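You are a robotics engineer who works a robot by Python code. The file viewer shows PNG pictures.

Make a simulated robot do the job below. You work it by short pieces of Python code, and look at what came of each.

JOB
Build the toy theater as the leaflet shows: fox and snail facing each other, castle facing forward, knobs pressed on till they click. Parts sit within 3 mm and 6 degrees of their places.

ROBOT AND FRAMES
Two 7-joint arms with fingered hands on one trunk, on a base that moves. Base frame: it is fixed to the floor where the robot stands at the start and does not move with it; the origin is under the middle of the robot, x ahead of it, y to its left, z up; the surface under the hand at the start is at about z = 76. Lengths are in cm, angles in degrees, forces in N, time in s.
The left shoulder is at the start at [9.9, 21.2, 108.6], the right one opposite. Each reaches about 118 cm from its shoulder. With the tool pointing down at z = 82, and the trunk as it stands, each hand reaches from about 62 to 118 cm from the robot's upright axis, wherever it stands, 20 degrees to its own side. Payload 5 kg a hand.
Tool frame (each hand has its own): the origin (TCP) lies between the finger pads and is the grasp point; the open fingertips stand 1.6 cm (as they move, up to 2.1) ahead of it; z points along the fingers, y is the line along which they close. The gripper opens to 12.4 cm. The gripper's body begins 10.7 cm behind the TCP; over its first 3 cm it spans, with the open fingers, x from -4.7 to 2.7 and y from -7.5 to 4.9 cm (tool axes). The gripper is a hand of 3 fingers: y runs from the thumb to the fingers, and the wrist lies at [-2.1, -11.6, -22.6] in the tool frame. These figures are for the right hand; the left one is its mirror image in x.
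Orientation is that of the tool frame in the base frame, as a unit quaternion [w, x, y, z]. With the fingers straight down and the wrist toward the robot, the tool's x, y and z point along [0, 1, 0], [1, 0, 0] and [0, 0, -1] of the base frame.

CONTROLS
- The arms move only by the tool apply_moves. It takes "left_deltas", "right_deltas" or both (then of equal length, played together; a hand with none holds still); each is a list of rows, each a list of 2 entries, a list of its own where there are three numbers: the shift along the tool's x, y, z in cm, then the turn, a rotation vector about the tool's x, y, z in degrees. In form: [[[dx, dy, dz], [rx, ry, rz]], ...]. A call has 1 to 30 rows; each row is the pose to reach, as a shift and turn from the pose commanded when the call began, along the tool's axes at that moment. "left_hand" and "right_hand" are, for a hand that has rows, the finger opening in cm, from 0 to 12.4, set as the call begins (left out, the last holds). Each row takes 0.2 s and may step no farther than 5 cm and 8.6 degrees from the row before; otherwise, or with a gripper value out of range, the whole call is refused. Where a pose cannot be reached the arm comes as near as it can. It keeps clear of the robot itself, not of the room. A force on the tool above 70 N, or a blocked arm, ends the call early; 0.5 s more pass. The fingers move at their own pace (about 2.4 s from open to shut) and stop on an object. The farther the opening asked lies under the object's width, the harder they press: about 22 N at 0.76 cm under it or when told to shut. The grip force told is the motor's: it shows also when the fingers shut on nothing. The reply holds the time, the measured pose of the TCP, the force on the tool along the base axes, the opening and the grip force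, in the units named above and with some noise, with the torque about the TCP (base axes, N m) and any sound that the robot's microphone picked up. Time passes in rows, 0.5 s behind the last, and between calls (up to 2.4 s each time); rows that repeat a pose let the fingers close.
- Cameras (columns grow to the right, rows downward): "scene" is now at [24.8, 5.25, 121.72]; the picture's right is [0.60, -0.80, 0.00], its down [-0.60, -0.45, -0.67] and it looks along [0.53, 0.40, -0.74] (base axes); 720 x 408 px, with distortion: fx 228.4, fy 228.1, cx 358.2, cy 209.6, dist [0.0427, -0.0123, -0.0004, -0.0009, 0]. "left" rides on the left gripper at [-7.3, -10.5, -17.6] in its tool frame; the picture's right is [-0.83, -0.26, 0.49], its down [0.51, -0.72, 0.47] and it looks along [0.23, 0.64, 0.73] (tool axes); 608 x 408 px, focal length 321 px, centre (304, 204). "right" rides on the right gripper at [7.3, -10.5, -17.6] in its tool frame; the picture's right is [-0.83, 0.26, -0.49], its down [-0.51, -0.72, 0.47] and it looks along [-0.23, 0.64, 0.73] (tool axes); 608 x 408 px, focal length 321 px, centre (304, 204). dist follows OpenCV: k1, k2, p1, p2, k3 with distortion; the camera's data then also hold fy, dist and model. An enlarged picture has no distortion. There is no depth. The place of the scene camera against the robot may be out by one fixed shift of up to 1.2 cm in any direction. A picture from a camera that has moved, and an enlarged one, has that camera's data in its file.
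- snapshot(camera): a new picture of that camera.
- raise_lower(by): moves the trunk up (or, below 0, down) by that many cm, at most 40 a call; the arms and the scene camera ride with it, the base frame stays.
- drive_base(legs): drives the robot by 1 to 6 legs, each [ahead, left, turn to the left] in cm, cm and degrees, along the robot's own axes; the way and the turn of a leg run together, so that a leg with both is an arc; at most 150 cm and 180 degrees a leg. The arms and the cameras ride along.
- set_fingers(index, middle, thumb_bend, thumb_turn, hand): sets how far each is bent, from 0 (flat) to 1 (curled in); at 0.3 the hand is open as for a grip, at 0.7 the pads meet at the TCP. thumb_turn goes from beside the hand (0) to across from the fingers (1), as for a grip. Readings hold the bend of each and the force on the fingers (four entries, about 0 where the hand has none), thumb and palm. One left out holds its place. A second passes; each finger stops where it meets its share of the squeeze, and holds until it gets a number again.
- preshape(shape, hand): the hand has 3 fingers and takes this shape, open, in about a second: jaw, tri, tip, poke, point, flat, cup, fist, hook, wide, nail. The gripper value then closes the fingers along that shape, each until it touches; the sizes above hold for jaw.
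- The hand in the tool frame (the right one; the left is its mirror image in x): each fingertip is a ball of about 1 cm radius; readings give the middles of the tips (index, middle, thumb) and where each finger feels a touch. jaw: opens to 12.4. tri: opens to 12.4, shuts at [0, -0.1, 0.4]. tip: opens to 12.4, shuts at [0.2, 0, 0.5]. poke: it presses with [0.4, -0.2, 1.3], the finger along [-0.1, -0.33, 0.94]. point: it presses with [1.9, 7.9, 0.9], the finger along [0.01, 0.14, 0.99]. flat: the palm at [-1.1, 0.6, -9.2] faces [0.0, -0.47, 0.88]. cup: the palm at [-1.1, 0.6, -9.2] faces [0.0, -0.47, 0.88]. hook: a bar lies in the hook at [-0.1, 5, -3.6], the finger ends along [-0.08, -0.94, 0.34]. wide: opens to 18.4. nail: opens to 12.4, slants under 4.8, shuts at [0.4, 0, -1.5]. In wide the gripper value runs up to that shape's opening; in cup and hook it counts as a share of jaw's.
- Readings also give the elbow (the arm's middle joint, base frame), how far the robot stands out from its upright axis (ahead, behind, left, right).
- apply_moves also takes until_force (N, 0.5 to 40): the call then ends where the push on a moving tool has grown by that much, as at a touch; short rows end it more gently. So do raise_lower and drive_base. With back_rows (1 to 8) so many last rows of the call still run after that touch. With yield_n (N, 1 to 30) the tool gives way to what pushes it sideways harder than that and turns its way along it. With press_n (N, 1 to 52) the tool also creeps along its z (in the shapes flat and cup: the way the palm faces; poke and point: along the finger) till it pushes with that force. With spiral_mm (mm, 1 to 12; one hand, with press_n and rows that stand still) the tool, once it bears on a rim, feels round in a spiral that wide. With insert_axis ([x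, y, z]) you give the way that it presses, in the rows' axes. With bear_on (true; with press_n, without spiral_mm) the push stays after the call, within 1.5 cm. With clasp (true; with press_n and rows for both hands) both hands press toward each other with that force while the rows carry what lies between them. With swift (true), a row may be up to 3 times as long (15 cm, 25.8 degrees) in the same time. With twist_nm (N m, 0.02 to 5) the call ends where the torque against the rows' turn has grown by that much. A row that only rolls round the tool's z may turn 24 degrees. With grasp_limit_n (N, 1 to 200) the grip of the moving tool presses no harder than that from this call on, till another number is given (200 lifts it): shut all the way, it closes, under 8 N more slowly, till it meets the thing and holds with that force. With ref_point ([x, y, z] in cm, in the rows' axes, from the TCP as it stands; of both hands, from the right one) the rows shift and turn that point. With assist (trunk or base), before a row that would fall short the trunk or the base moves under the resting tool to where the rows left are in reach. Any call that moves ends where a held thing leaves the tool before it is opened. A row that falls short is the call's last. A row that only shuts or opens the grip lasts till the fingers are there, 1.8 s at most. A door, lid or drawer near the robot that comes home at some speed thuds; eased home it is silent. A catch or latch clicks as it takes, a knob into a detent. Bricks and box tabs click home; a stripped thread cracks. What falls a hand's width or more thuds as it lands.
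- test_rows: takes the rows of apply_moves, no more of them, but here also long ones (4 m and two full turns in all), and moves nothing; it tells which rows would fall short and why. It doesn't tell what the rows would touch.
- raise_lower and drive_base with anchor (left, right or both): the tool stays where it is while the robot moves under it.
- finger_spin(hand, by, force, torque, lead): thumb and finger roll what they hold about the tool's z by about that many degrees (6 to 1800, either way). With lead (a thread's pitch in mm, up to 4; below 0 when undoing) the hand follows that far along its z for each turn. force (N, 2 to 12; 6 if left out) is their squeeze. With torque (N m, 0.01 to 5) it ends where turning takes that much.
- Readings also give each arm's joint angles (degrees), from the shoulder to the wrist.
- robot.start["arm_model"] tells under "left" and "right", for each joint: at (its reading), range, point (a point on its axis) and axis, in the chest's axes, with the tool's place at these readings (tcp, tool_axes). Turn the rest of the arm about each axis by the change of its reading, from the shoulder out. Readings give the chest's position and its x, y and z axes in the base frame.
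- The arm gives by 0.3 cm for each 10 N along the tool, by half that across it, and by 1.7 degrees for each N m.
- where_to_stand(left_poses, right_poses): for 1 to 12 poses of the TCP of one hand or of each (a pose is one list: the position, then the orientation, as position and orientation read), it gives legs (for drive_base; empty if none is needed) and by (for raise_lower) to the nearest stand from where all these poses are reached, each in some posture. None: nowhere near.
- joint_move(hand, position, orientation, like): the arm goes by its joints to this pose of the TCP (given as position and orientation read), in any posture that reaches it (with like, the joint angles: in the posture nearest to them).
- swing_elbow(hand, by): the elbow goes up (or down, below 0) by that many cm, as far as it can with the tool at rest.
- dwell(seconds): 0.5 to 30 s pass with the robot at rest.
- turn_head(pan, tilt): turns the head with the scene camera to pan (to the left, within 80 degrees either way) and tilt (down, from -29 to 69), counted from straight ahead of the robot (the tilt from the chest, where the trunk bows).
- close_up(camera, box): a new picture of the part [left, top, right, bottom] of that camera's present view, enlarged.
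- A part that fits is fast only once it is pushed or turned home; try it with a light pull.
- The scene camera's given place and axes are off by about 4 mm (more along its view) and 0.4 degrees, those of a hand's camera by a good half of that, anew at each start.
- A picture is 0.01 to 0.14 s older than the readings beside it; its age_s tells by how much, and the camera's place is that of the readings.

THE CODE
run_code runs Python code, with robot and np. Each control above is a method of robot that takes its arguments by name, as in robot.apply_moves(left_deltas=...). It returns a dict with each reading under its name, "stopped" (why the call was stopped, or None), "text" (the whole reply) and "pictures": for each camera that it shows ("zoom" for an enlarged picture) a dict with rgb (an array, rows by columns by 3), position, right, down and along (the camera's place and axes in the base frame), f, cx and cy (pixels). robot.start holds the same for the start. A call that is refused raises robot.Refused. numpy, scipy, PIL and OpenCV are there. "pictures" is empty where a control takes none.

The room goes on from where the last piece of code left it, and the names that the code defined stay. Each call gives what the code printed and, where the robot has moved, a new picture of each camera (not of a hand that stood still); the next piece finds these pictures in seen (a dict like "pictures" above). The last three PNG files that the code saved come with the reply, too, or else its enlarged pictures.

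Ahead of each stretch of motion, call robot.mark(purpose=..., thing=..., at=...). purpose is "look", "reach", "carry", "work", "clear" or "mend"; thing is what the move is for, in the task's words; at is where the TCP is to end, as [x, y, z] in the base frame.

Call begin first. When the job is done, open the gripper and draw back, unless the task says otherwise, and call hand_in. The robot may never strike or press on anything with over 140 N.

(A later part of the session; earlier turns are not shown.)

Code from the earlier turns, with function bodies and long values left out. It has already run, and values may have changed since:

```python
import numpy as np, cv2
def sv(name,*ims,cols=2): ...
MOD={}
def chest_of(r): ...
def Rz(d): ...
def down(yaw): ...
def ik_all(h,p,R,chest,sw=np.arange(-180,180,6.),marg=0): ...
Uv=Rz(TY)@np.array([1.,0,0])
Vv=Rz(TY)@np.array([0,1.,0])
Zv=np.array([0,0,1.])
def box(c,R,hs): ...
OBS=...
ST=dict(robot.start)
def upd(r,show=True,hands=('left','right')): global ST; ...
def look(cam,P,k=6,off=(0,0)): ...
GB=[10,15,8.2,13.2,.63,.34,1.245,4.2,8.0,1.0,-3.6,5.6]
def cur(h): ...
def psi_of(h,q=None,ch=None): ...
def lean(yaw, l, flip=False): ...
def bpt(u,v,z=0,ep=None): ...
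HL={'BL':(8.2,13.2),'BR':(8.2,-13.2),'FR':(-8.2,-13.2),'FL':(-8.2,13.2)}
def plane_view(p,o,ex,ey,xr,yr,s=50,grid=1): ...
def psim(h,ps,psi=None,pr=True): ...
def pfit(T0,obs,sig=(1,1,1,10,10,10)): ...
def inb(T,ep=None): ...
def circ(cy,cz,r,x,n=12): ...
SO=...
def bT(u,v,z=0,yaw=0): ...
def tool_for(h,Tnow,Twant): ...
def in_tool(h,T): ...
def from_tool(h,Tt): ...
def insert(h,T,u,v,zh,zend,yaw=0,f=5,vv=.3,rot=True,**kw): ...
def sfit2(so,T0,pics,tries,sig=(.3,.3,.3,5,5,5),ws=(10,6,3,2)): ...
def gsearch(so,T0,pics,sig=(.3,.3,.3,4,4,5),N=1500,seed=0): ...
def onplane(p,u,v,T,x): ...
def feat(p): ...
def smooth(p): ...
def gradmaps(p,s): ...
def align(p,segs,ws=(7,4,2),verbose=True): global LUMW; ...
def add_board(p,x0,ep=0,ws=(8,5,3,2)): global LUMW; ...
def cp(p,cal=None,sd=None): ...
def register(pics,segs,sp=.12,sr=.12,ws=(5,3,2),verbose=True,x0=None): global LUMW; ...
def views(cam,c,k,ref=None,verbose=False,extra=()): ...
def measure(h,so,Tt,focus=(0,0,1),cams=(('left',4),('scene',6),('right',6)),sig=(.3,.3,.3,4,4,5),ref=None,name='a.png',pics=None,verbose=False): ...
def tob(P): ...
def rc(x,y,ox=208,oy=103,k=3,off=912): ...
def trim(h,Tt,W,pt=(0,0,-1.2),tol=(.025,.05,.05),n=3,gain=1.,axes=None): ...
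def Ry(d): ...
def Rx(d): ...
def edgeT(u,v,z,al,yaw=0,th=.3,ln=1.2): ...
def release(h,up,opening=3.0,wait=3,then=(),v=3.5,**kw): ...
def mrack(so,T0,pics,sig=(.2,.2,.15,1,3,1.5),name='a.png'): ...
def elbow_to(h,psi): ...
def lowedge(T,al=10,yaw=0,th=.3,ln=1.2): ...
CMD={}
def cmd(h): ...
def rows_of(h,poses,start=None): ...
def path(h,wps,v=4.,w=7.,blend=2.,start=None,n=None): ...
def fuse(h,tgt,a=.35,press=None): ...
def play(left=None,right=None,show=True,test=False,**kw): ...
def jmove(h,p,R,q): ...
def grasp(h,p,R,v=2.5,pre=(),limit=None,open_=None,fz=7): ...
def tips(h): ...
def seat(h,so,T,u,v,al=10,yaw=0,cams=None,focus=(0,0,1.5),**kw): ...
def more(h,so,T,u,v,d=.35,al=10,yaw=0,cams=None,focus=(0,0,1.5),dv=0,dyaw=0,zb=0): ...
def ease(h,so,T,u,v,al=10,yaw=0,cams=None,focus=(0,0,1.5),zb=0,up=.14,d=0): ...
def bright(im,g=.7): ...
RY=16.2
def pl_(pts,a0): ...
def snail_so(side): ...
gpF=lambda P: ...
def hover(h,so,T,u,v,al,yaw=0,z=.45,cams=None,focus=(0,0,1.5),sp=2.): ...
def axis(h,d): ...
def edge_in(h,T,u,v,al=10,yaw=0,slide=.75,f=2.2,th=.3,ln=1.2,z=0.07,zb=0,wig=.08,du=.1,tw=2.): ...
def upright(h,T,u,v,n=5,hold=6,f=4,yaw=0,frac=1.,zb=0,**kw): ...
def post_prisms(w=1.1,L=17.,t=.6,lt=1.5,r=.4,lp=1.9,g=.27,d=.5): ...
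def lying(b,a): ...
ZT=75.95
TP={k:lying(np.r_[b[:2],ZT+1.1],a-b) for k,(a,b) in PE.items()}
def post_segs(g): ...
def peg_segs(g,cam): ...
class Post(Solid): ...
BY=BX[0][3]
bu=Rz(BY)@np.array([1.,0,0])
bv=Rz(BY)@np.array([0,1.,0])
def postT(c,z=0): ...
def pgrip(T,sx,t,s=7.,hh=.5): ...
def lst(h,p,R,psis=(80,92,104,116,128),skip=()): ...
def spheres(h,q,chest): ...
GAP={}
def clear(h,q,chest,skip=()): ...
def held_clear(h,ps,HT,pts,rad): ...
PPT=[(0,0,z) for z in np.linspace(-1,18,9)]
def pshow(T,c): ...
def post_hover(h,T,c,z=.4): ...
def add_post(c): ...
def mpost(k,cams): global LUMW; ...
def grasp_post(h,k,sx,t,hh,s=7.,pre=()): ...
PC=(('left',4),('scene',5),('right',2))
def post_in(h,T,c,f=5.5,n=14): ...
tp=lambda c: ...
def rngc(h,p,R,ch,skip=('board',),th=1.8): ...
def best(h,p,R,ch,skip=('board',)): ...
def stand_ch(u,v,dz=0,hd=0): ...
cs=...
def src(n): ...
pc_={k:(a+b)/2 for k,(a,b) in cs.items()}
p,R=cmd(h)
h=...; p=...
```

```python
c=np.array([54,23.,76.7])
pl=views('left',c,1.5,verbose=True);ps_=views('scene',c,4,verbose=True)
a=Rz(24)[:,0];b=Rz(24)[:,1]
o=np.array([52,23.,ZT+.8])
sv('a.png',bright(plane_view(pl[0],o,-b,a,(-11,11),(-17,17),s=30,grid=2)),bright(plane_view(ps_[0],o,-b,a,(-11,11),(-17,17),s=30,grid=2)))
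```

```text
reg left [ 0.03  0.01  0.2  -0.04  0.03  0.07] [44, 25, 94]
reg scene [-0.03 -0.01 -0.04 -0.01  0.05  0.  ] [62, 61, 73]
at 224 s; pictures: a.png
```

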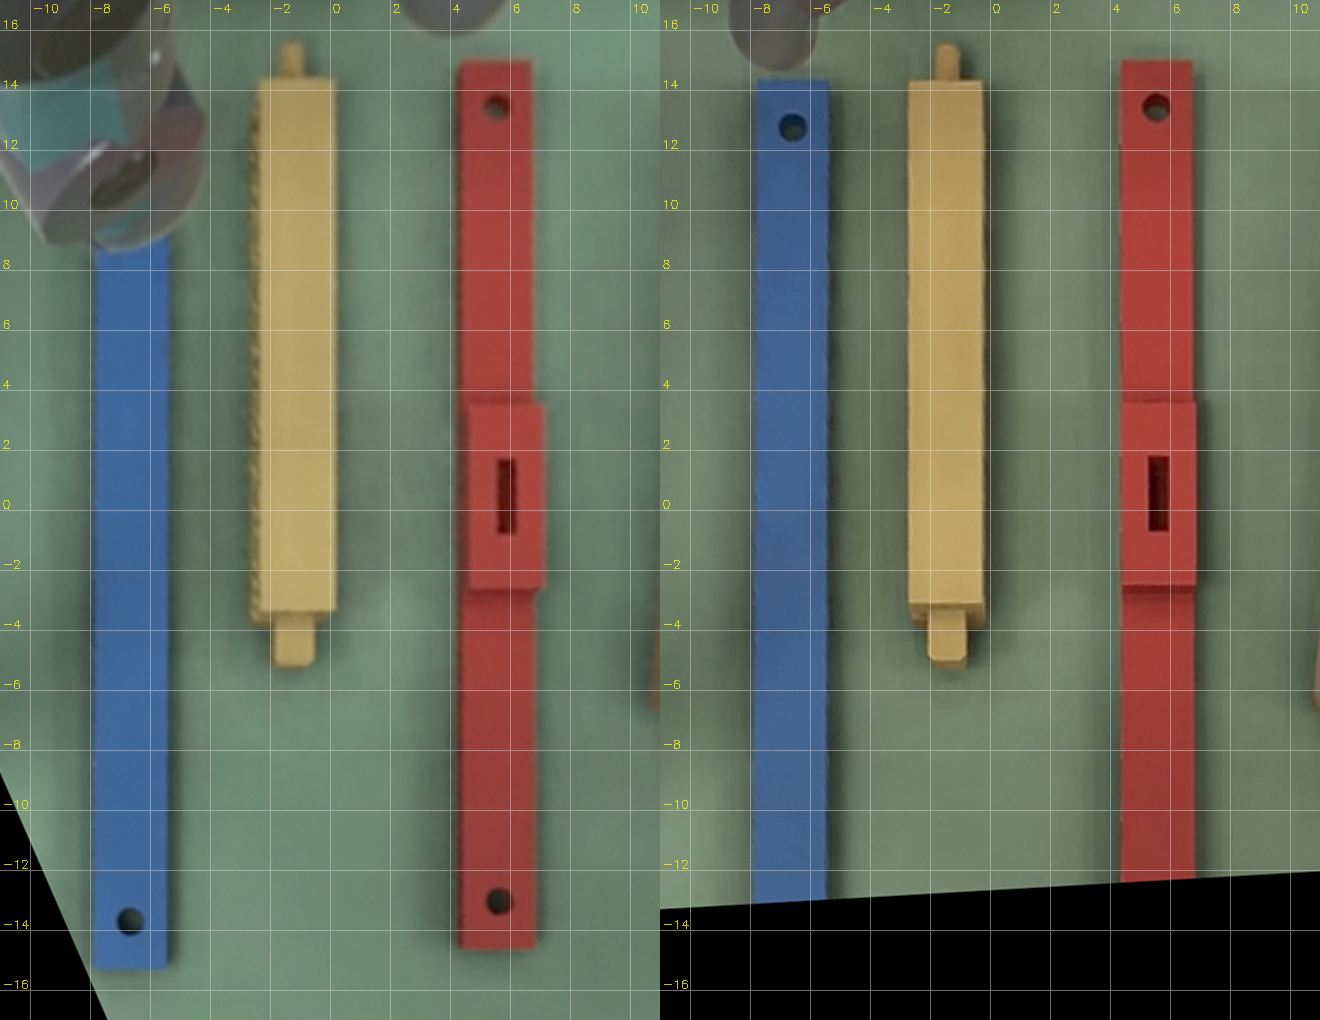

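```python
TB={'blue':(o-6.64*-b+(-.45)*a-.8*Zv,Rz(24-90)),'red':(o+5.56*-b+.2*a-.8*Zv,Rz(24.1-90))}
print(TB['blue'][0],TB['red'][0])
for k in TB: OBS['beam'+k]=box(TB[k][0]+.4*Zv,TB[k][1],[1.2,14.8,.4])
for k in ('P3','P4'): OBS[k]=box(TP[k][0]+8.5*TP[k][1][:,2],TP[k][1],[1.2,1.2,10.2])
GAP['right']=3.6;GAP['left']=4.2
SK=('P3','P4','beamblue','beamred')
for t,s in ((12,7),(15,7),(18,7),(14,8)):
    g=pgrip(TP['P3'],1,t,s=s,hh=.62);pl=pgrip(postT('FR'),1,t,s=s,hh=.62)
    print('P3',t,s);lst('right',*g,psis=(60,75,90,105,120),skip=SK);print();lst('right',*pl,psis=(20,40,60,70,80),skip=('P3',))
for t,s in ((18,11),(20,9)):
    g=pgrip(TP['P4'],-1,t,s=s,hh=.62);pl=pgrip(postT('FL'),-1,t,s=s,hh=.62)
    print('P4',t,s);lst('left',*g,psis=(30,60,75,90,105,120),skip=SK);print();lst('left',*pl,psis=(20,40,60,80,100),skip=SK)
```

```text
[48.89 28.88 75.95] [54.44 18.   75.95]
P3 12 7
   90.0 [  91    9 -106   92 -102  111   -7] (2.8, 'wrist-leaf')
   105.0 [ 101    5 -118   92  -92  100   -6] (2.8, 'wrist-leaf')
   120.0 [ 109   -1 -129   92  -82   88   -7] (2.8, 'wrist-leaf')

   20.0 [-20  14  -6 131 107  55 -12] (3.8, 'tip-figs')
   20.0 [-20  14  -6 131 -73 -55 168] (3.8, 'tip-figs')
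   40.0 [-17  31 -17 131 111  72  -5] (3.8, 'tip-figs')
   60.0 [ -7  47 -33 131 117  90   2] (3.8, 'tip-figs')
   70.0 [  1  54 -44 131 121  98   7] (3.8, 'tip-figs')
   80.0 [ 14  59 -60 131 126 106  12] (3.8, 'tip-figs')
   80.0 [  14   59  -60  131  -54 -106 -168] (3.8, 'tip-figs')
P3 15 7
   90.0 [  91    8 -105   90 -100  111  -10] (3.4, 'cam-pan_pur1')
   90.0 [  91    8 -105   90   80 -111  170] (3.4, 'cam-pan_pur1')
   105.0 [ 101    5 -118   90  -90  100   -9] (3.4, 'cam-pan_pur1')
   105.0 [ 101    5 -118   90   90 -100  171] (3.4, 'cam-pan_pur1')
   120.0 [ 109   -1 -129   90  -80   89  -10] (3.4, 'cam-pan_pur1')
   120.0 [ 109   -1 -129   90  100  -89  170] (3.4, 'cam-pan_pur1')

   20.0 [-20  14  -6 132 112  56 -18] (3.8, 'tip-figs')
   20.0 [-20  14  -6 132 -68 -56 162] (3.8, 'tip-figs')
   40.0 [-17  31 -17 132 115  73  -9] (3.8, 'tip-figs')
   40.0 [-17  31 -17 132 -65 -73 171] (3.8, 'tip-figs')
   60.0 [ -7  48 -32 132 120  90  -1] (3.8, 'tip-figs')
   70.0 [  1  54 -44 132 124  98   4] (3.8, 'tip-figs')
   80.0 [ 14  60 -59 132 128 106  10] (3.8, 'tip-figs')
   80.0 [  14   60  -59  132  -52 -106 -170] (3.8, 'tip-figs')
P3 18 7
   90.0 [  91    8 -105   88  -98  112  -12] (2.6, 'cam-pan_pur1')
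   90.0 [  91    8 -105   88   82 -112  168] (2.6, 'cam-pan_pur1')
   105.0 [ 100    4 -117   88  -88  101  -12] (2.6, 'cam-pan_pur1')
   105.0 [ 100    4 -117   88   92 -101  168] (2.6, 'cam-pan_pur1')
   120.0 [ 109   -1 -129   88  -77   90  -13] (2.6, 'cam-pan_pur1')
   120.0 [ 109   -1 -129   88  103  -90  167] (2.6, 'cam-pan_pur1')

   20.0 [-20  14  -6 134 115  57 -23] (3.8, 'tip-figs')
   20.0 [-20  14  -6 134 -65 -57 157] (3.8, 'tip-figs')
   40.0 [-17  32 -16 134 118  74 -13] (3.8, 'tip-figs')
   40.0 [-17  32 -16 134 -62 -74 167] (3.8, 'tip-figs')
   60.0 [ -7  48 -32 134 123  91  -4] (3.8, 'tip-figs')
   70.0 [  1  55 -43 134 127  98   2] (3.8, 'tip-figs')
   80.0 [ 14  61 -59 134 131 106   8] (3.8, 'tip-figs')
P3 14 8
   90.0 [  91    8 -105   89 -101  111  -10] (2.7, 'cam-pan_pur1')
   90.0 [  91    8 -105   89   79 -111  170] (2.7, 'cam-pan_pur1')
   105.0 [ 101    5 -117   89  -91  100   -9] (2.7, 'cam-pan_pur1')
   105.0 [ 101    5 -117   89   89 -100  171] (2.7, 'cam-pan_pur1')
   120.0 [ 109   -1 -129   89  -80   89  -10] (2.7, 'cam-pan_pur1')
   120.0 [ 109   -1 -129   89  100  -89  170] (2.7, 'cam-pan_pur1')

   20.0 [-21  14  -6 133 111  56 -17] (3.9, 'tip-figs')
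   20.0 [-21  14  -6 133 -69 -56 163] (3.9, 'tip-figs')
   40.0 [-17  32 -17 133 114  73  -9] (3.9, 'tip-figs')
   40.0 [-17  32 -17 133 -66 -73 171] (3.9, 'tip-figs')
   60.0 [ -7  48 -32 133 120  90  -1] (3.9, 'tip-figs')
   70.0 [  1  55 -43 133 123  98   4] (3.9, 'tip-figs')
   80.0 [ 14  60 -59 133 128 106  10] (3.9, 'tip-figs')
   80.0 [  14   60  -59  133  -52 -106 -170] (3.9, 'tip-figs')
P4 18 11
   30.0 [  51   -4  -67   91 -111  100   74] (2.7, 'upper-leaf')
   30.0 [  51   -4  -67   91   69 -100 -106] (2.7, 'upper-leaf')
   60.0 [ 71   0 -88  91 -91  78  78] (-4.5, 'upper-leaf')
   60.0 [  71    0  -88   91   89  -78 -102] (-4.5, 'upper-leaf')
   75.0 [ 81  -1 -99  91 -80  67  77] (-2.5, 'upper-leaf')
   75.0 [  81   -1  -99   91  100  -67 -103] (-2.5, 'upper-leaf')
   90.0 [  91   -3 -110   91  -68   57   74] (3.4, 'tip-board')
   90.0 [  91   -3 -110   91  112  -57 -106] (3.4, 'tip-board')
   105.0 [ 100   -7 -120   91  -54   47   67] (3.4, 'tip-board')
   105.0 [ 100   -7 -120   91  126  -47 -113] (3.4, 'tip-board')
   120.0 [ 109  -13 -129   91  -35   39   56] (3.4, 'tip-board')
   120.0 [ 109  -13 -129   91  145  -39 -124] (3.4, 'tip-board')

   20.0 [   6   21  -24  128 -129   37 -138] (3.2, 'wrist-leaf')
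   20.0 [  6  21 -24 128  51 -37  42] (3.2, 'wrist-leaf')
   40.0 [  16   36  -39  128 -144   24 -112] (3.2, 'wrist-leaf')
   40.0 [ 16  36 -39 128  36 -24  68] (3.2, 'wrist-leaf')
   60.0 [ 34  47 -60 128  -4 -19 118] (3.1, 'fore-leaf')
   80.0 [ 59  52 -90 128 141  26 -16] (2.5, 'fore-leaf')
   80.0 [ 59  52 -90 128 -39 -26 164] (2.5, 'fore-leaf')
   100.0 [  85   47 -120  128  128   40    8] (1.9, 'fore-leaf')
P4 20 9
   30.0 [  51   -6  -67   89 -111   98   73] (3.3, 'upper-leaf')
   30.0 [  51   -6  -67   89   69  -98 -107] (3.3, 'upper-leaf')
   60.0 [ 71  -1 -89  89 -90  77  77] (-4.0, 'upper-leaf')
   60.0 [  71   -1  -89   89   90  -77 -103] (-4.0, 'upper-leaf')
   75.0 [ 81  -2 -99  89 -79  66  76] (-2.2, 'upper-leaf')
   75.0 [  81   -2  -99   89  101  -66 -104] (-2.2, 'upper-leaf')
   90.0 [  91   -5 -110   89  -67   55   72] (3.4, 'tip-board')
   90.0 [  91   -5 -110   89  113  -55 -108] (3.4, 'tip-board')
   105.0 [ 100   -9 -120   89  -52   46   65] (3.4, 'tip-board')
   105.0 [ 100   -9 -120   89  128  -46 -115] (3.4, 'tip-board')
   120.0 [ 109  -15 -129   89  -33   38   53] (3.4, 'tip-board')
   120.0 [ 109  -15 -129   89  147  -38 -127] (3.4, 'tip-board')

   20.0 [   6   21  -24  127 -130   37 -140] (3.0, 'wrist-leaf')
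   20.0 [  6  21 -24 127  50 -37  40] (3.0, 'wrist-leaf')
   40.0 [  16   36  -39  127 -146   25 -113] (3.0, 'wrist-leaf')
   40.0 [ 16  36 -39 127  34 -24  67] (3.0, 'wrist-leaf')
   60.0 [ 34  47 -61 127  -4 -19 116] (2.6, 'fore-leaf')
   80.0 [ 59  51 -91 127 142  26 -18] (2.0, 'fore-leaf')
   80.0 [ 59  51 -91 127 -38 -26 162] (1.9, 'fore-leaf')
   100.0 [  84   46 -120  127  129   40    6] (1.4, 'fore-leaf')
at 224 s; pictures: none, as the robot has not moved
```

```python
GAP['left']=3.6
SK=('P3','P4','beamblue','beamred','board')
ch=stand_ch(8,-2,6.5)
for sx in (-1,1):
  for t in (-5,5,15,22,28,34):
    for s in (4,6,9,12,15):
        g=pgrip(TP['P3'],sx,t,s=s,hh=.62);pl=pgrip(postT('FL'),sx,t,s=s,hh=.62)
        a_=best('left',*g,ch,SK);b_=best('left',*pl,ch,('P3','board'))
        if a_!='-' and b_!='-' and float(a_.split()[0])>1 and float(b_.split()[0])>1: print(sx,t,s,a_,'|',b_,'|',rngc('left',*g,ch,SK),'|',rngc('left',*pl,ch,('P3','board')))
```

```text
-1 -5 12 1.3 cam-postBL psi -20:130 | 1.2 wrist-leaf psi -20:60 | - | -
-1 22 15 1.2 wrist-postBL psi 90:130 | 5.4 wrist-leaf psi -20:100 | - | -20:120
-1 28 15 2.1 fing-rack psi 100:130 | 6.6 wrist-leaf psi -20:90 | 100:130 | -20:120
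-1 34 12 2.2 wrist-postBL psi 100:130 | 5.6 tip-figs psi -20:110 | 100:130 | -20:120
-1 34 15 1.6 fing-rack psi 100:130 | 7.9 wrist-leaf psi -20:70 | - | -20:120
1 -5 15 4.6 fing-rack psi 130:130 | 1.1 fore-leaf psi 130:130 | 120:130 | -
1 5 12 4.1 cam-leaf psi 120:130 | 1.6 fore-leaf psi 130:130 | 110:130 | -
1 5 15 3.0 hand-pan_pur1 psi 110:130 | 3.0 fore-leaf psi 130:130 | 110:130 | 130:130
1 15 6 1.7 cam-leaf psi 120:130 | 1.2 fore-leaf psi 130:130 | - | -
1 15 9 4.1 cam-leaf psi 120:130 | 2.2 fore-leaf psi 130:130 | 120:130 | 130:130
1 15 12 2.6 wrist-pan_pur1 psi 110:130 | 3.6 fore-leaf psi 130:130 | 110:130 | 120:130
1 22 4 1.9 cam-leaf psi 120:130 | 1.7 fore-leaf psi 130:130 | 130:130 | -
1 22 6 3.5 cam-leaf psi 130:130 | 2.3 fore-leaf psi 130:130 | 120:130 | 130:130
1 22 9 2.1 fore-leaf psi 110:130 | 3.7 fore-leaf psi 130:130 | 110:130 | 120:130
1 28 4 3.5 fore-leaf psi 130:130 | 2.7 fore-leaf psi 130:130 | 120:130 | 130:130
1 28 6 2.3 wrist-pan_pur1 psi 120:130 | 3.6 fore-leaf psi 130:130 | 120:130 | 120:130
1 34 4 1.8 wrist-pan_pur1 psi 120:130 | 3.8 tip-figs psi 130:130 | - | 120:130
at 224 s; pictures: none, as the robot has not moved
```

```python
for t,s in ((28,14.5),(30,13.5)):
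    g=pgrip(TP['P3'],-1,t,s=s,hh=.62);pl=pgrip(postT('FL'),-1,t,s=s,hh=.62)
    for hh_,P_ in (('pick',g),('place',pl)):
        print(hh_,t,s,P_[0])
        for psi,q in ik_all('left',*P_,ch,sw=np.array([40,60,80,90,100,110,120,130.])):
            if q[1]<90: print('  ',psi,np.round(q).astype(int),clear('left',q,ch,SK),clear('left',q,ch,SK+('rack',)))
S=look('scene',[68,32,78],3)
sv('a.png',bright(plane_view(S,np.r_[0,0,ZT],-Vv,Uv,(-30,15),(55,100),s=20,grid=5)))
```

```text
pick 28 14.5 [61.26 28.66 77.77]
   90.0 [  86   12 -101   67 -104  112  -37] (2.5, 'wrist-postBL') (2.5, 'wrist-postBL')
   90.0 [  86   12 -101   67   76 -112  143] (2.5, 'wrist-postBL') (2.5, 'wrist-postBL')
   100.0 [  91   11 -110   67  -95  106  -36] (2.5, 'wrist-postBL') (2.5, 'wrist-postBL')
   100.0 [  91   11 -110   67   85 -106  144] (2.5, 'wrist-postBL') (2.5, 'wrist-postBL')
   110.0 [  96    8 -119   67  -87  101  -36] (2.5, 'wrist-postBL') (2.5, 'wrist-postBL')
   110.0 [  96    8 -119   67   93 -101  144] (2.5, 'wrist-postBL') (2.5, 'wrist-postBL')
   120.0 [ 100    5 -129   67  -79   95  -36] (2.5, 'wrist-postBL') (2.5, 'wrist-postBL')
   120.0 [ 100    5 -129   67  101  -95  144] (2.5, 'wrist-postBL') (2.5, 'wrist-postBL')
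   130.0 [ 104    2 -137   67  -71   89  -38] (2.5, 'wrist-postBL') (2.5, 'wrist-postBL')
   130.0 [ 104    2 -137   67  109  -89  142] (2.5, 'wrist-postBL') (2.5, 'wrist-postBL')
place 28 14.5 [52.51  9.99 93.45]
   40.0 [  20   35  -41  127 -152   33 -109] (6.4, 'wrist-leaf') (6.4, 'wrist-leaf')
   40.0 [ 20  35 -41 127  28 -33  71] (6.4, 'wrist-leaf') (6.4, 'wrist-leaf')
   60.0 [ 38  46 -63 127   5 -28 106] (6.4, 'wrist-leaf') (6.4, 'wrist-leaf')
   80.0 [ 63  50 -92 127 159  31 -36] (5.9, 'fore-leaf') (5.9, 'fore-leaf')
   80.0 [ 63  50 -92 127 -21 -31 144] (5.9, 'fore-leaf') (5.9, 'fore-leaf')
   90.0 [  76   48 -106  127  150   35  -20] (5.7, 'fore-leaf') (5.7, 'fore-leaf')
   90.0 [  76   48 -106  127  -30  -35  160] (5.7, 'fore-leaf') (5.7, 'fore-leaf')
   100.0 [  87   45 -120  127  143   40   -8] (5.4, 'fore-leaf') (5.4, 'fore-leaf')
   110.0 [  97   40 -131  127  139   45    3] (5.3, 'fore-leaf') (5.3, 'fore-leaf')
   120.0 [ 104   34 -141  127  137   52   12] (5.1, 'fore-leaf') (5.1, 'fore-leaf')
   120.0 [ 104   34 -141  127  -43  -52 -168] (5.1, 'fore-leaf') (5.1, 'fore-leaf')
pick 30 13.5 [60.35 28.25 77.77]
   90.0 [  85   12 -101   67 -102  113  -37] (2.3, 'wrist-postBL') (2.3, 'wrist-postBL')
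   90.0 [  85   12 -101   67   78 -113  143] (2.3, 'wrist-postBL') (2.3, 'wrist-postBL')
   100.0 [  91   11 -110   67  -94  107  -36] (2.3, 'wrist-postBL') (2.3, 'wrist-postBL')
   100.0 [  91   11 -110   67   86 -107  144] (2.3, 'wrist-postBL') (2.3, 'wrist-postBL')
   110.0 [  95    8 -120   67  -86  101  -36] (2.3, 'wrist-postBL') (2.3, 'wrist-postBL')
   110.0 [  95    8 -120   67   94 -101  144] (2.3, 'wrist-postBL') (2.3, 'wrist-postBL')
   120.0 [ 100    5 -129   67  -77   96  -37] (2.3, 'wrist-postBL') (2.3, 'wrist-postBL')
   120.0 [ 100    5 -129   67  103  -96  143] (2.3, 'wrist-postBL') (2.3, 'wrist-postBL')
   130.0 [ 104    2 -137   67  -69   90  -39] (2.3, 'wrist-postBL') (2.3, 'wrist-postBL')
   130.0 [ 104    2 -137   67  111  -90  141] (2.2, 'wrist-postBL') (2.2, 'wrist-postBL')
place 30 13.5 [52.51  9.99 92.45]
   40.0 [  20   35  -42  127 -154   34 -109] (6.5, 'wrist-leaf') (6.5, 'wrist-leaf')
   40.0 [ 20  35 -42 127  26 -34  71] (6.5, 'wrist-leaf') (6.5, 'wrist-leaf')
   60.0 [ 38  45 -64 127   5 -29 105] (6.4, 'fore-leaf') (6.4, 'fore-leaf')
   80.0 [ 63  49 -92 127 161  32 -39] (5.8, 'fore-leaf') (5.8, 'fore-leaf')
   80.0 [ 63  49 -92 127 -19 -32 141] (5.8, 'fore-leaf') (5.8, 'fore-leaf')
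   90.0 [  76   48 -107  127  152   36  -23] (5.5, 'fore-leaf') (5.5, 'fore-leaf')
   90.0 [  76   48 -107  127  -28  -36  157] (5.5, 'fore-leaf') (5.5, 'fore-leaf')
   100.0 [  87   44 -120  127  146   40  -10] (5.3, 'fore-leaf') (5.3, 'fore-leaf')
   100.0 [  87   44 -120  127  -34  -40  170] (5.3, 'fore-leaf') (5.3, 'fore-leaf')
   110.0 [  97   39 -132  127  142   46    0] (5.1, 'fore-leaf') (5.1, 'fore-leaf')
   120.0 [ 104   33 -141  127  139   52   10] (4.9, 'fore-leaf') (4.9, 'fore-leaf')
   120.0 [ 104   33 -141  127  -41  -52 -170] (4.9, 'fore-leaf') (4.9, 'fore-leaf')
at 224 s; pictures: a.png
```

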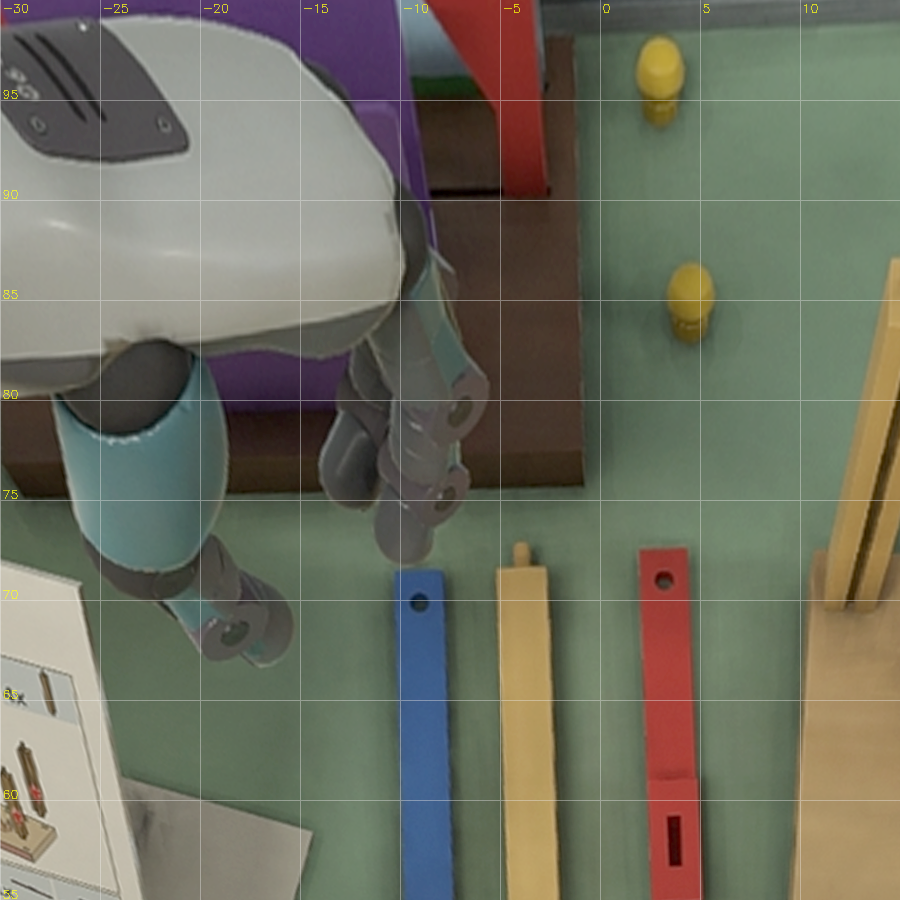

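```python
GAP.clear()
h='right';p,R=cmd(h);e=p-8*bv-4*bu
robot.mark(purpose='clear',thing='rear right post',at=e.round(1).tolist())
ps=[(p,R)]*3+path(h,[(p-4*bv,R,2.),(e,R)],v=3.5,blend=1.5)
play(right=ps,right_hand=4.2)
robot.mark(purpose='reach',thing='front right post',at=(e+6.5*Zv).round(1).tolist())
r=upd(robot.raise_lower(by=6.5));CMD.clear()
print(chest_of(ST)[0],ch[0],psi_of('left'),psi_of('right'))
```

```text
t 228.3 None {}
  right p [75.69, -19.9, 85.59] F [0.2, 0.4, -0.2] gap 4.04 err [-0.07 -0.07 -0.26] 0.4 psi 69 (6.1, 'tip-postBR') [  4  48   8  86 142 -54 -19]
t 229.7 stopped None {}
  left p [48.1, 28.01, 109.24] F [-0.1, 0.0, 0.5] T [-0.02, 0.0, 0.01] gap 3.15 gf 0.1 el [8.8, 67.76, 131.06] q [81.0, 61.4, -81.3, 137.0, 61.3, -59.5, 32.9]
  right p [75.8, -19.73, 91.88] F [0.5, 0.8, 1.9] T [-0.1, -0.04, 0.03] gap 4.04 gf 0.1 el [26.33, -41.48, 97.19] q [3.4, 30.7, 21.4, 80.4, 114.0, -69.3, -5.4]
[  6.73   0.71 137.92] [  9.2    1.8  138.04] 86 39
at 230 s; pictures: scene, right, left
```

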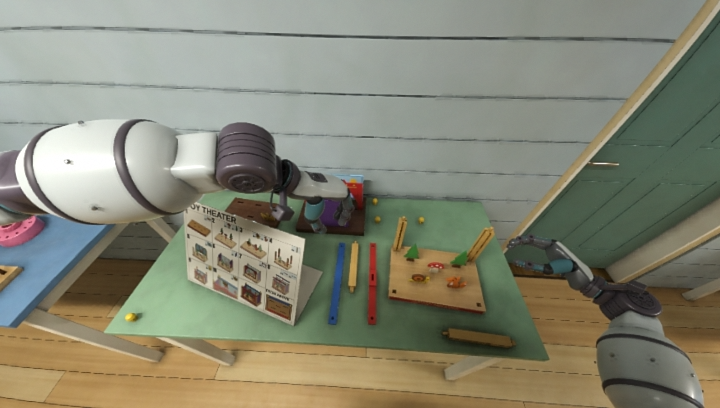

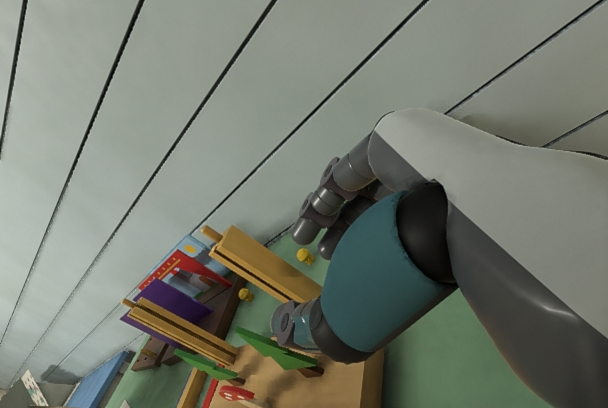

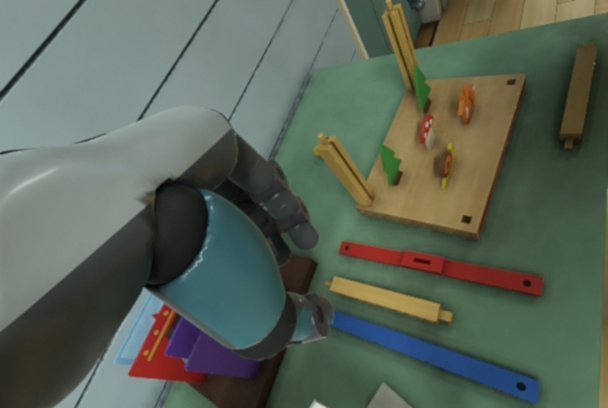

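```python
vs=views('scene',bpt(0,0,0),6,verbose=True)
mpost('P4',[('scene',6),('left',2.5)])
GAP['right']=4.2
h='right';p,R=cmd(h);t=8
g=pgrip(TP['P4'],1,t,s=7,hh=.62);pl=pgrip(postT('FR',1.6+1.2),1,t,s=7,hh=.62)
w=[(g[0]+9*Zv-4*Vv,g[1]),(g[0]-4*g[1][:,2],g[1])]
ps=path(h,w);o_=psim(h,ps);print(len(ps),[None if x is None else (int(x[0]),x[2]) for x in o_])
lst(h,*g,psis=(0,20,40,60,80,100),skip=('P4',));lst(h,*pl,psis=(0,20,40,60,80,100))
```

```text
reg scene [-0.01  0.05 -0.02  0.04  0.    0.  ] [98, 109, 61]
[ 54.92 -25.37  77.12] [ 54.92 -25.39  77.15] 0.03330573451325885
unreach 0 min (2.5, 'tip-P4') psi [39, 43, 43, 43, 43, 39] end q [-26.  21.   9. 136.   9. -66.   9.] marg 7
17 [(39, (6.0, 'tip-postBR')), (39, (5.8, 'tip-postBR')), (41, (5.9, 'tip-postBR')), (43, (6.3, 'tip-postBR')), (43, (7.1, 'tip-postBR')), (43, (8.1, 'tip-postBR')), (43, (9.3, 'tip-postBR')), (43, (9.6, 'tip-figs')), (43, (9.3, 'tip-board')), (43, (8.8, 'tip-board')), (43, (8.3, 'tip-board')), (43, (7.8, 'tip-board')), (43, (7.5, 'tip-board')), (43, (6.8, 'tip-P4')), (41, (5.0, 'tip-P4')), (39, (3.2, 'tip-P4')), (39, (2.5, 'tip-P4'))]
   0.0 [-16 -13  27 131  12 -68 -32] (2.9, 'tip-board')
   20.0 [-23   3  17 131  11 -64 -12] (2.9, 'tip-board')
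   40.0 [-27  20   8 131   8 -61   9] (2.9, 'tip-board')
   60.0 [-28  37  -1 131   4 -59  30] (2.9, 'tip-board')
   80.0 [-25  55 -13 131   0 -58  52] (2.9, 'tip-board')
   100.0 [ -9  71 -38 131  -5 -59  74] (2.9, 'tip-board')
   0.0 [-27  -2   3 121  96  36  -7] (4.4, 'tip-figs')
   20.0 [-26  14  -8 121 102  54  -3] (4.4, 'tip-figs')
   40.0 [-22  31 -20 121 108  71   2] (4.4, 'tip-figs')
   60.0 [-12  45 -38 121 116  88   9] (4.4, 'tip-figs')
   60.0 [ -12   45  -38  121  -64  -88 -171] (4.4, 'tip-figs')
   80.0 [  9  56 -65 121 126 104  18] (4.4, 'tip-figs')
   80.0 [   9   56  -65  121  -54 -104 -162] (4.4, 'tip-figs')
at 230 s; pictures: a.png
```

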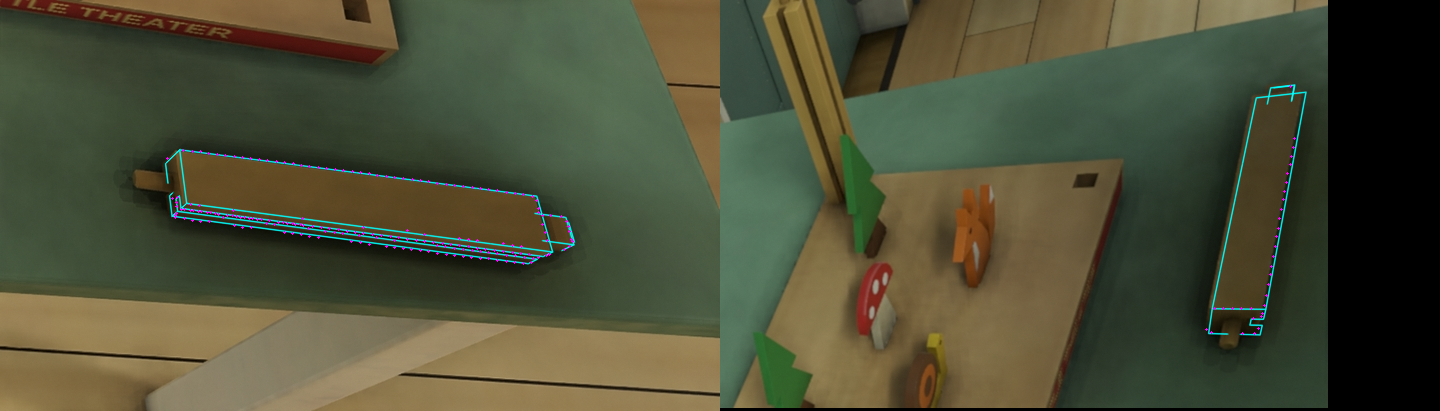

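```python
robot.mark(purpose='reach',thing='front right post',at=g[0].round(1).tolist())
play(right=ps)
mpost('P4',[('scene',6),('right',1.6)])
```

```text
t 233.5 None {}
  right p [52.33, -18.41, 81.69] F [0.0, 0.8, 0.7] gap 4.04 err [-0.06 -0.16 -0.04] 0.5 psi 49 (2.4, 'tip-P4') [-28  30   5 136   7 -65  20]
[ 54.88 -25.15  77.03] [ 54.92 -25.38  77.15] 0.27166585675435967
at 234 s; pictures: scene, right, a.png
```

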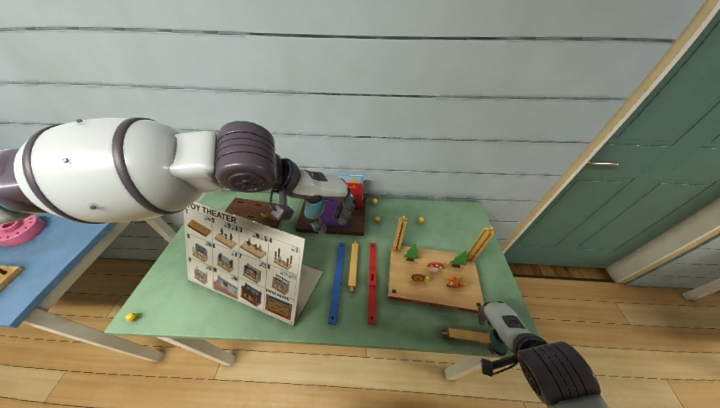

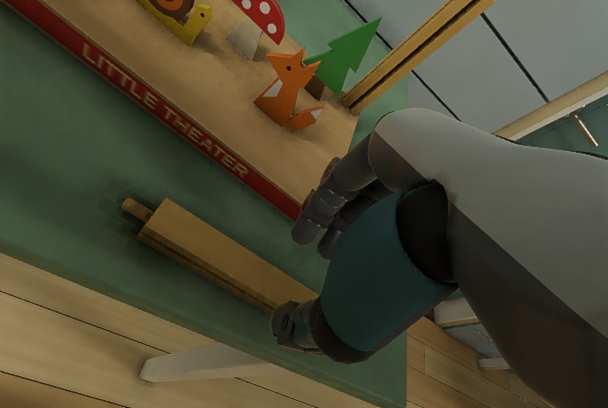

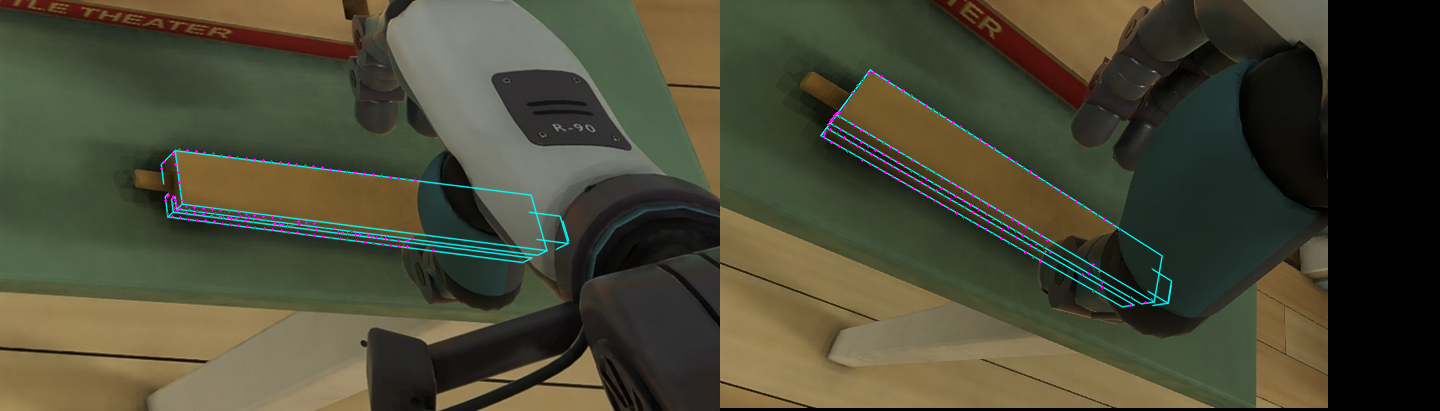

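```python
TP['P4']=(np.r_[54.91,-25.3,ZT+1.2],TP['P4'][1])
def grasp_post(h,k,sx,t,hh,s=7.,dy=0):
    g=pgrip(TP[k],sx,t,s=s,hh=hh);g=(g[0]+dy*g[1][:,1],g[1])
    r=play(**{h:path(h,[g],v=.9,blend=1)},until_force=4)
    if r['stopped']: return False
    r=play(**{h:[cmd(h)]*3},**{h+'_hand':0},show=False)
    if ST[h+'_grasp_force']<12: r=play(**{h:[cmd(h)]*3},show=False)
    tips(h);print(' F',ST[h+'_contact_force'],'gap',ST[h+'_finger_gap'],'gf',ST[h+'_grasp_force'],'heights',[float(np.round((cur(h)[0]+cur(h)[1]@np.array(x))[2]-ZT,2)) for x in r.get(h+'_touch',[])])
    return min(ST[h+'_finger forces'][i] for i in (0,1,4))>1.5
print(grasp_post('right','P4',1,8,.72))
GAP.clear();OBS.pop('P4')
HT=in_tool('right',TP['P4']);print(HT[0],PPT,PC)
p,R=cmd('right');pl=tool_for('right',TP['P4'],postT('FR',1.6+1.6))
w=[(p+3*Zv,R,2.),(pl[0]+1.5*Zv-7*bu+1*bv,pl[1]),pl+(2.5,)]
ps=path('right',w);o_=psim('right',ps);print(len(ps),held_clear('right',ps[2:],HT,PPT,1.4))
for pp,RR in ps: print(np.round(tob(pp+RR@(HT[0]+HT[1]@[0,0,-1.6])),1),end='')
```

```text
t 235.5 None {}
  right p [52.54, -18.74, 77.9] F [0.2, 0.3, 0.3] gap 4.04 err [-0.   -0.03  0.03] 0.5 psi 49 (0.7, 'fing-P4') [-28  28   4 131   6 -60  19]
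  tips [[0.77, 1.72, 0.52], [-1.5, 1.87, 0.38], [0.0, -2.05, 0.3]] ff [11.6, 4.8, 16.3]
 F [-0.1, 0.4, -0.2] gap 2.06 gf 22.1 heights [1.36, 1.76, 1.62]
True
[-6.8  -0.05  1.74] [(0, 0, np.float64(-1.0)), (0, 0, np.float64(1.375)), (0, 0, np.float64(3.75)), (0, 0, np.float64(6.125)), (0, 0, np.float64(8.5)), (0, 0, np.float64(10.875)), (0, 0, np.float64(13.25)), (0, 0, np.float64(15.625)), (0, 0, np.float64(18.0))] (('left', 4), ('scene', 5), ('right', 2))
unreach 0 min (4.0, 'tip-board') psi [49, 49, 47, 41, 27, 3, -11, -23] end q [-24. -21.  16. 121.  89.  17. -11.] marg 1
24 (0.8, 'board', 21)
[-17.  -22.   -1.3][-17. -22.  -0.][-17.2 -21.9   1. ][-17.6 -21.8   1.1][-18.  -21.5   1. ][-18.3 -21.2   0.9][-18.6 -20.8   0.8][-18.8 -20.3   0.7][-18.9 -19.8   0.6][-18.9 -19.2   0.6][-18.9 -18.5   0.6][-18.8 -17.9   0.6][-18.6 -17.2   0.7][-18.3 -16.4   0.8][-17.9 -15.7   1. ][-17.5 -15.    1.3][-17.  -14.3   1.6][-16.5 -13.6   2. ][-15.9 -12.9   2.5][-14.8 -12.5   2.8][-12.9 -12.5   2.6][-10.6 -12.9   2.1][ -8.9 -13.1   1.7][ -8.2 -13.2   1.6]
at 237 s; pictures: scene, right
```

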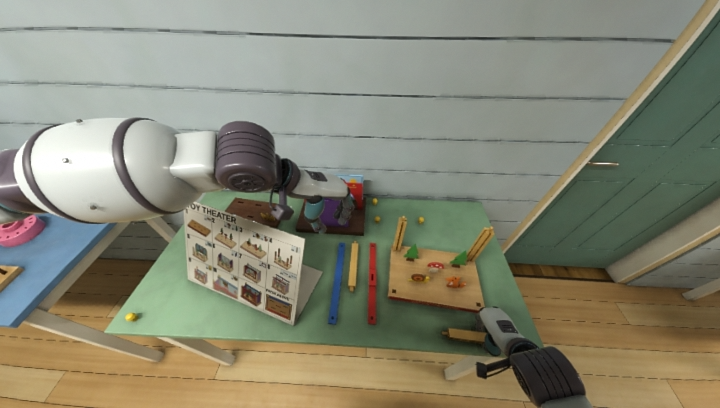

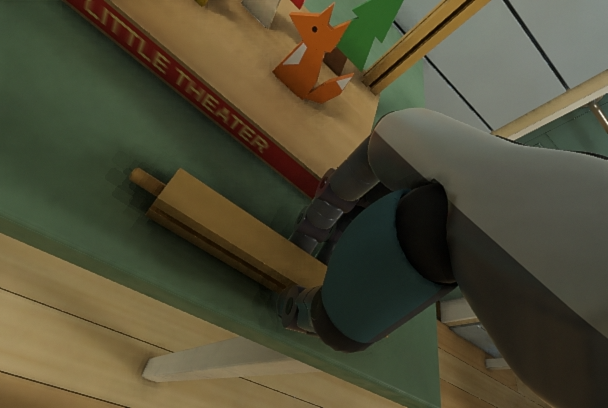

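```python
print(play(right=ps,test=True))
```

```text
right hand would fall short: row 20, 21 (row 20: the arm would meet the robot's body; short by 0.4 cm and 3.0 degrees; another posture of the arm reaches the last pose; with assist the robot looks for a place from which the rows are in reach)
right fingertips at the last pose, as now bent (base frame): [[61.5, -17.3, 89.9], [61.2, -17.5, 87.7], [60.0, -13.8, 89.2]]
at 237 s; pictures: scene
```

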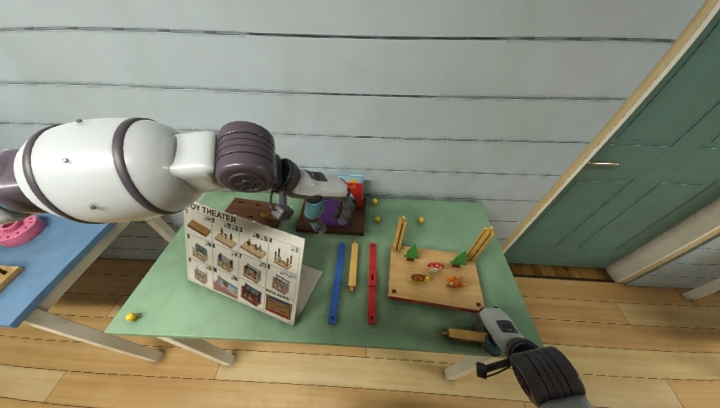

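```python
for du,dz,l in ((-3,2,4),(-2,2.5,5)):
    w=[(p+l*Zv+1*bu,R,2.),(pl[0]+dz*Zv+du*bu-1*bv,pl[1]),pl+(2.,)]
    ps=path('right',w);print(len(ps),held_clear('right',ps[2:-3],HT,PPT,1.4));print(play(right=ps,test=True))
    print([np.round(tob(pp+RR@(HT[0]+HT[1]@[0,0,-1.6])),1).tolist() for pp,RR in ps[::2]])
```

```text
24 (2.5, 'board', 18)
every row is in reach
right fingertips at the last pose, as now bent (base frame): [[61.5, -17.3, 89.9], [61.2, -17.5, 87.7], [60.0, -13.8, 89.2]]
[[-16.8, -22.0, -1.3], [-16.2, -22.0, 1.5], [-16.5, -21.9, 2.0], [-16.8, -21.5, 1.8], [-16.8, -20.8, 1.5], [-16.6, -19.9, 1.4], [-16.1, -18.8, 1.3], [-15.2, -17.7, 1.5], [-14.1, -16.5, 1.9], [-12.8, -15.3, 2.6], [-11.0, -14.2, 3.1], [-8.6, -13.3, 1.9]]
24 (2.8, 'board', 16)
every row is in reach
right fingertips at the last pose, as now bent (base frame): [[61.5, -17.3, 89.9], [61.2, -17.5, 87.7], [60.0, -13.8, 89.2]]
[[-16.9, -22.0, -1.3], [-16.2, -22.0, 1.9], [-16.3, -21.9, 3.0], [-16.5, -21.6, 2.7], [-16.5, -21.0, 2.4], [-16.3, -20.1, 2.2], [-15.7, -19.0, 2.1], [-14.8, -17.9, 2.1], [-13.6, -16.6, 2.5], [-12.1, -15.4, 3.0], [-10.4, -14.3, 3.6], [-8.5, -13.4, 2.0]]
at 237 s; pictures: scene
```

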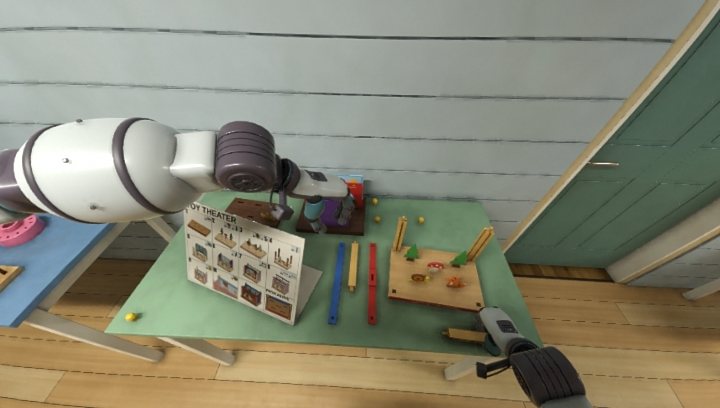

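```python
robot.mark(purpose='carry',thing='front right post',at=(pl[0]-3.2*Zv).round(1).tolist())
play(right=ps+[ps[-1]]);tips('right')
LUMW=.6
T,G=measure('right',SO['post'],HT,sig=(.2,.2,.2,2,2,3),focus=(0,0,4),cams=(('left',3.5),('scene',6),('right',2)));pshow(T,'FR')
```

```text
t 244.4 None {}
  right p [60.47, -15.98, 89.21] F [-0.3, -0.1, 0.2] gap 1.91 err [ 0.14 -0.01  0.09] 0.3 psi 7 (5.0, 'tip-figs') [-27   4  -1 122 -80 -44 172]
  tips [[0.77, 1.72, 0.52], [-1.5, 1.78, 0.41], [-0.09, -2.05, 0.28]] ff [13.2, 6.7, 20.0]
in board [ -8.16 -13.25   3.4 ] [-1.8   0.37  1.1 ] [115, 121, 129]
post FR tenon tip [ 0.03 -0.1   1.8 ] rot [-1.8   0.37  1.1 ]
at 244 s; pictures: scene, right, a.png
```

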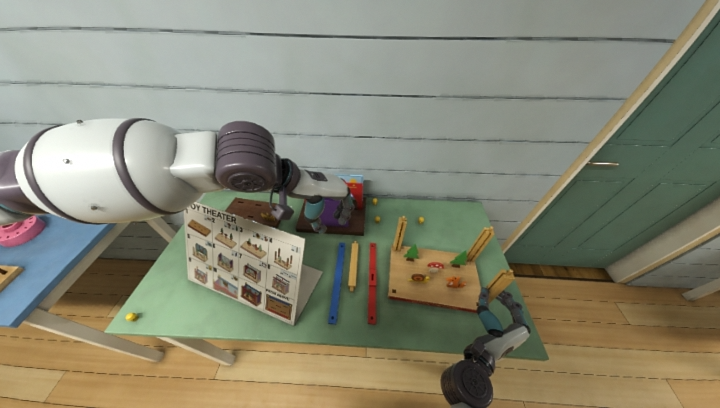

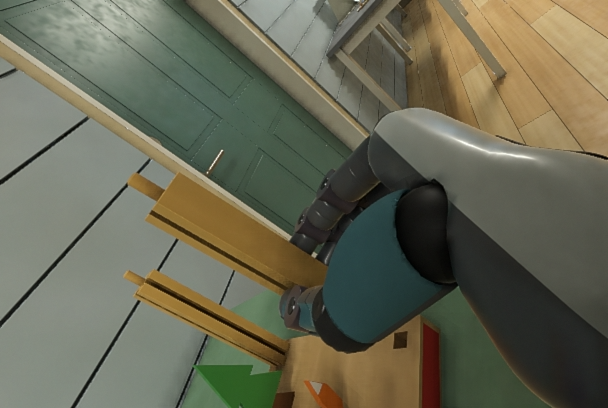

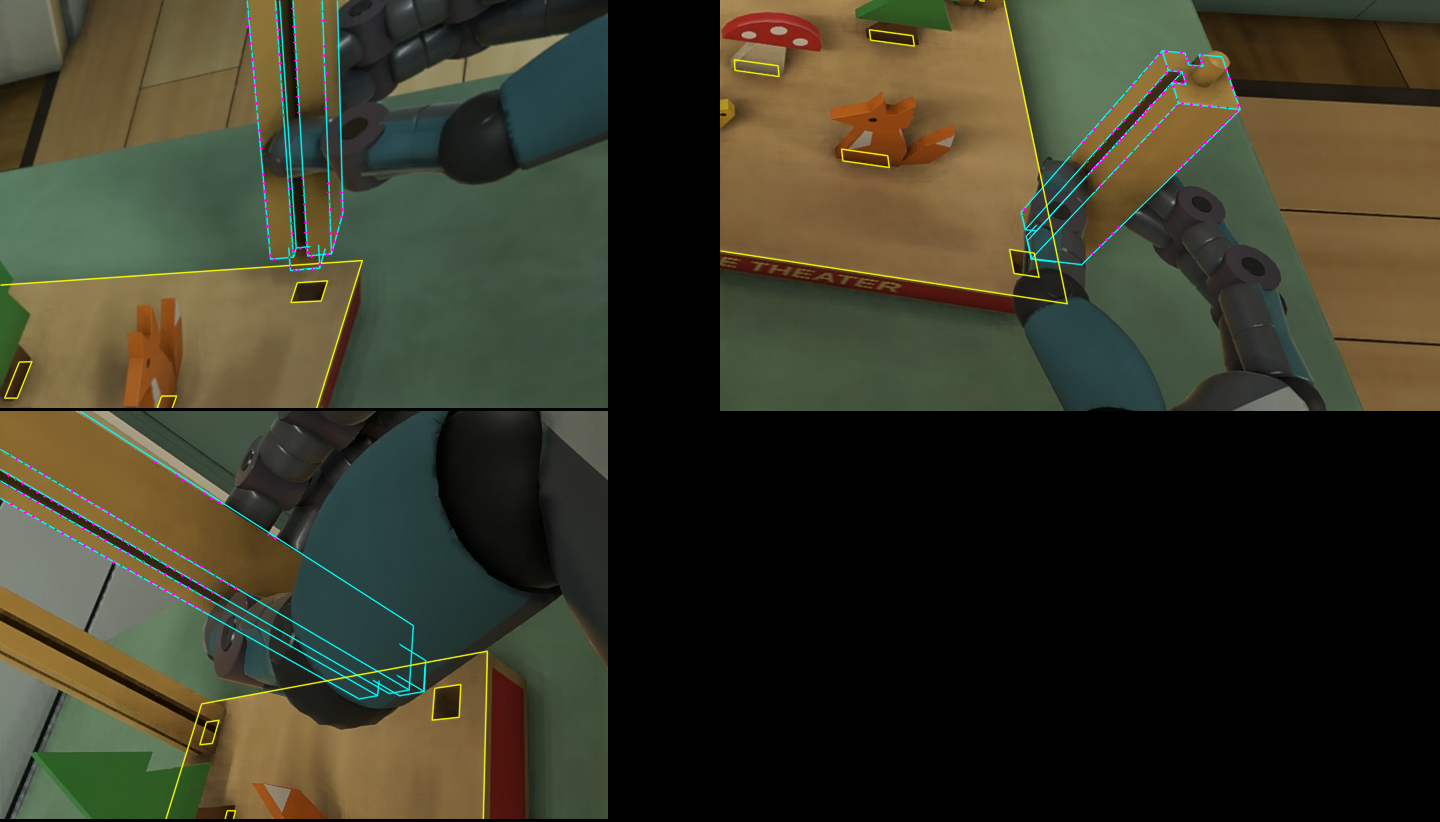

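```python
PC=(('left',3.5),('scene',6),('right',2))
T=post_hover('right',T,'FR')
e=tob(T[0]-1.6*T[1][:,2])-np.r_[HL['FR'],0]
if np.abs(e[:2]).max()<.2:
    robot.mark(purpose='work',thing='front right post',at=(cur('right')[0]-2*Zv).round(1).tolist())
    T=post_in('right',T,'FR')
```

```text
t 245.7 None {}
  right p [60.58, -16.04, 88.12] F [0.6, -0.7, -0.3] gap 1.91 err [0.14 0.11 0.32] 0.4 psi -3 (4.5, 'tip-figs') [-26  -4   4 120 -83 -36 172]
  tips [[0.77, 1.72, 0.52], [-1.5, 1.78, 0.41], [-0.09, -2.05, 0.28]] ff [13.9, 6.4, 20.3]
in board [ -8.08 -13.11   2.19] [0.71 0.43 0.38] [129, 123, 141]
post FR tenon tip [0.11 0.11 0.59] rot [0.71 0.43 0.38]
t 246.1 None {'right hand out of reach, approached as far as the arm can': "row 1 (row 1: the arm would meet the robot's body; short by 0.1 cm and 1.0 degrees)"}
  right p [60.58, -16.08, 88.1] F [0.5, -0.4, -0.5] gap 1.91 err [0.17 0.01 0.52] 0.9 psi -3 (4.5, 'tip-figs') [-26  -4   4 120 -83 -36 172]
  tips [[0.77, 1.72, 0.52], [-1.5, 1.78, 0.41], [-0.09, -2.05, 0.28]] ff [13.9, 6.3, 20.3]
sank 0.02 of 2.19
in board [ -8.09 -13.16   2.15] [0.67 0.43 0.44] [129, 123, 156]
post FR tenon tip [0.1  0.06 0.55] rot [0.67 0.43 0.44]
at 246 s; pictures: scene, right, a.png
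```

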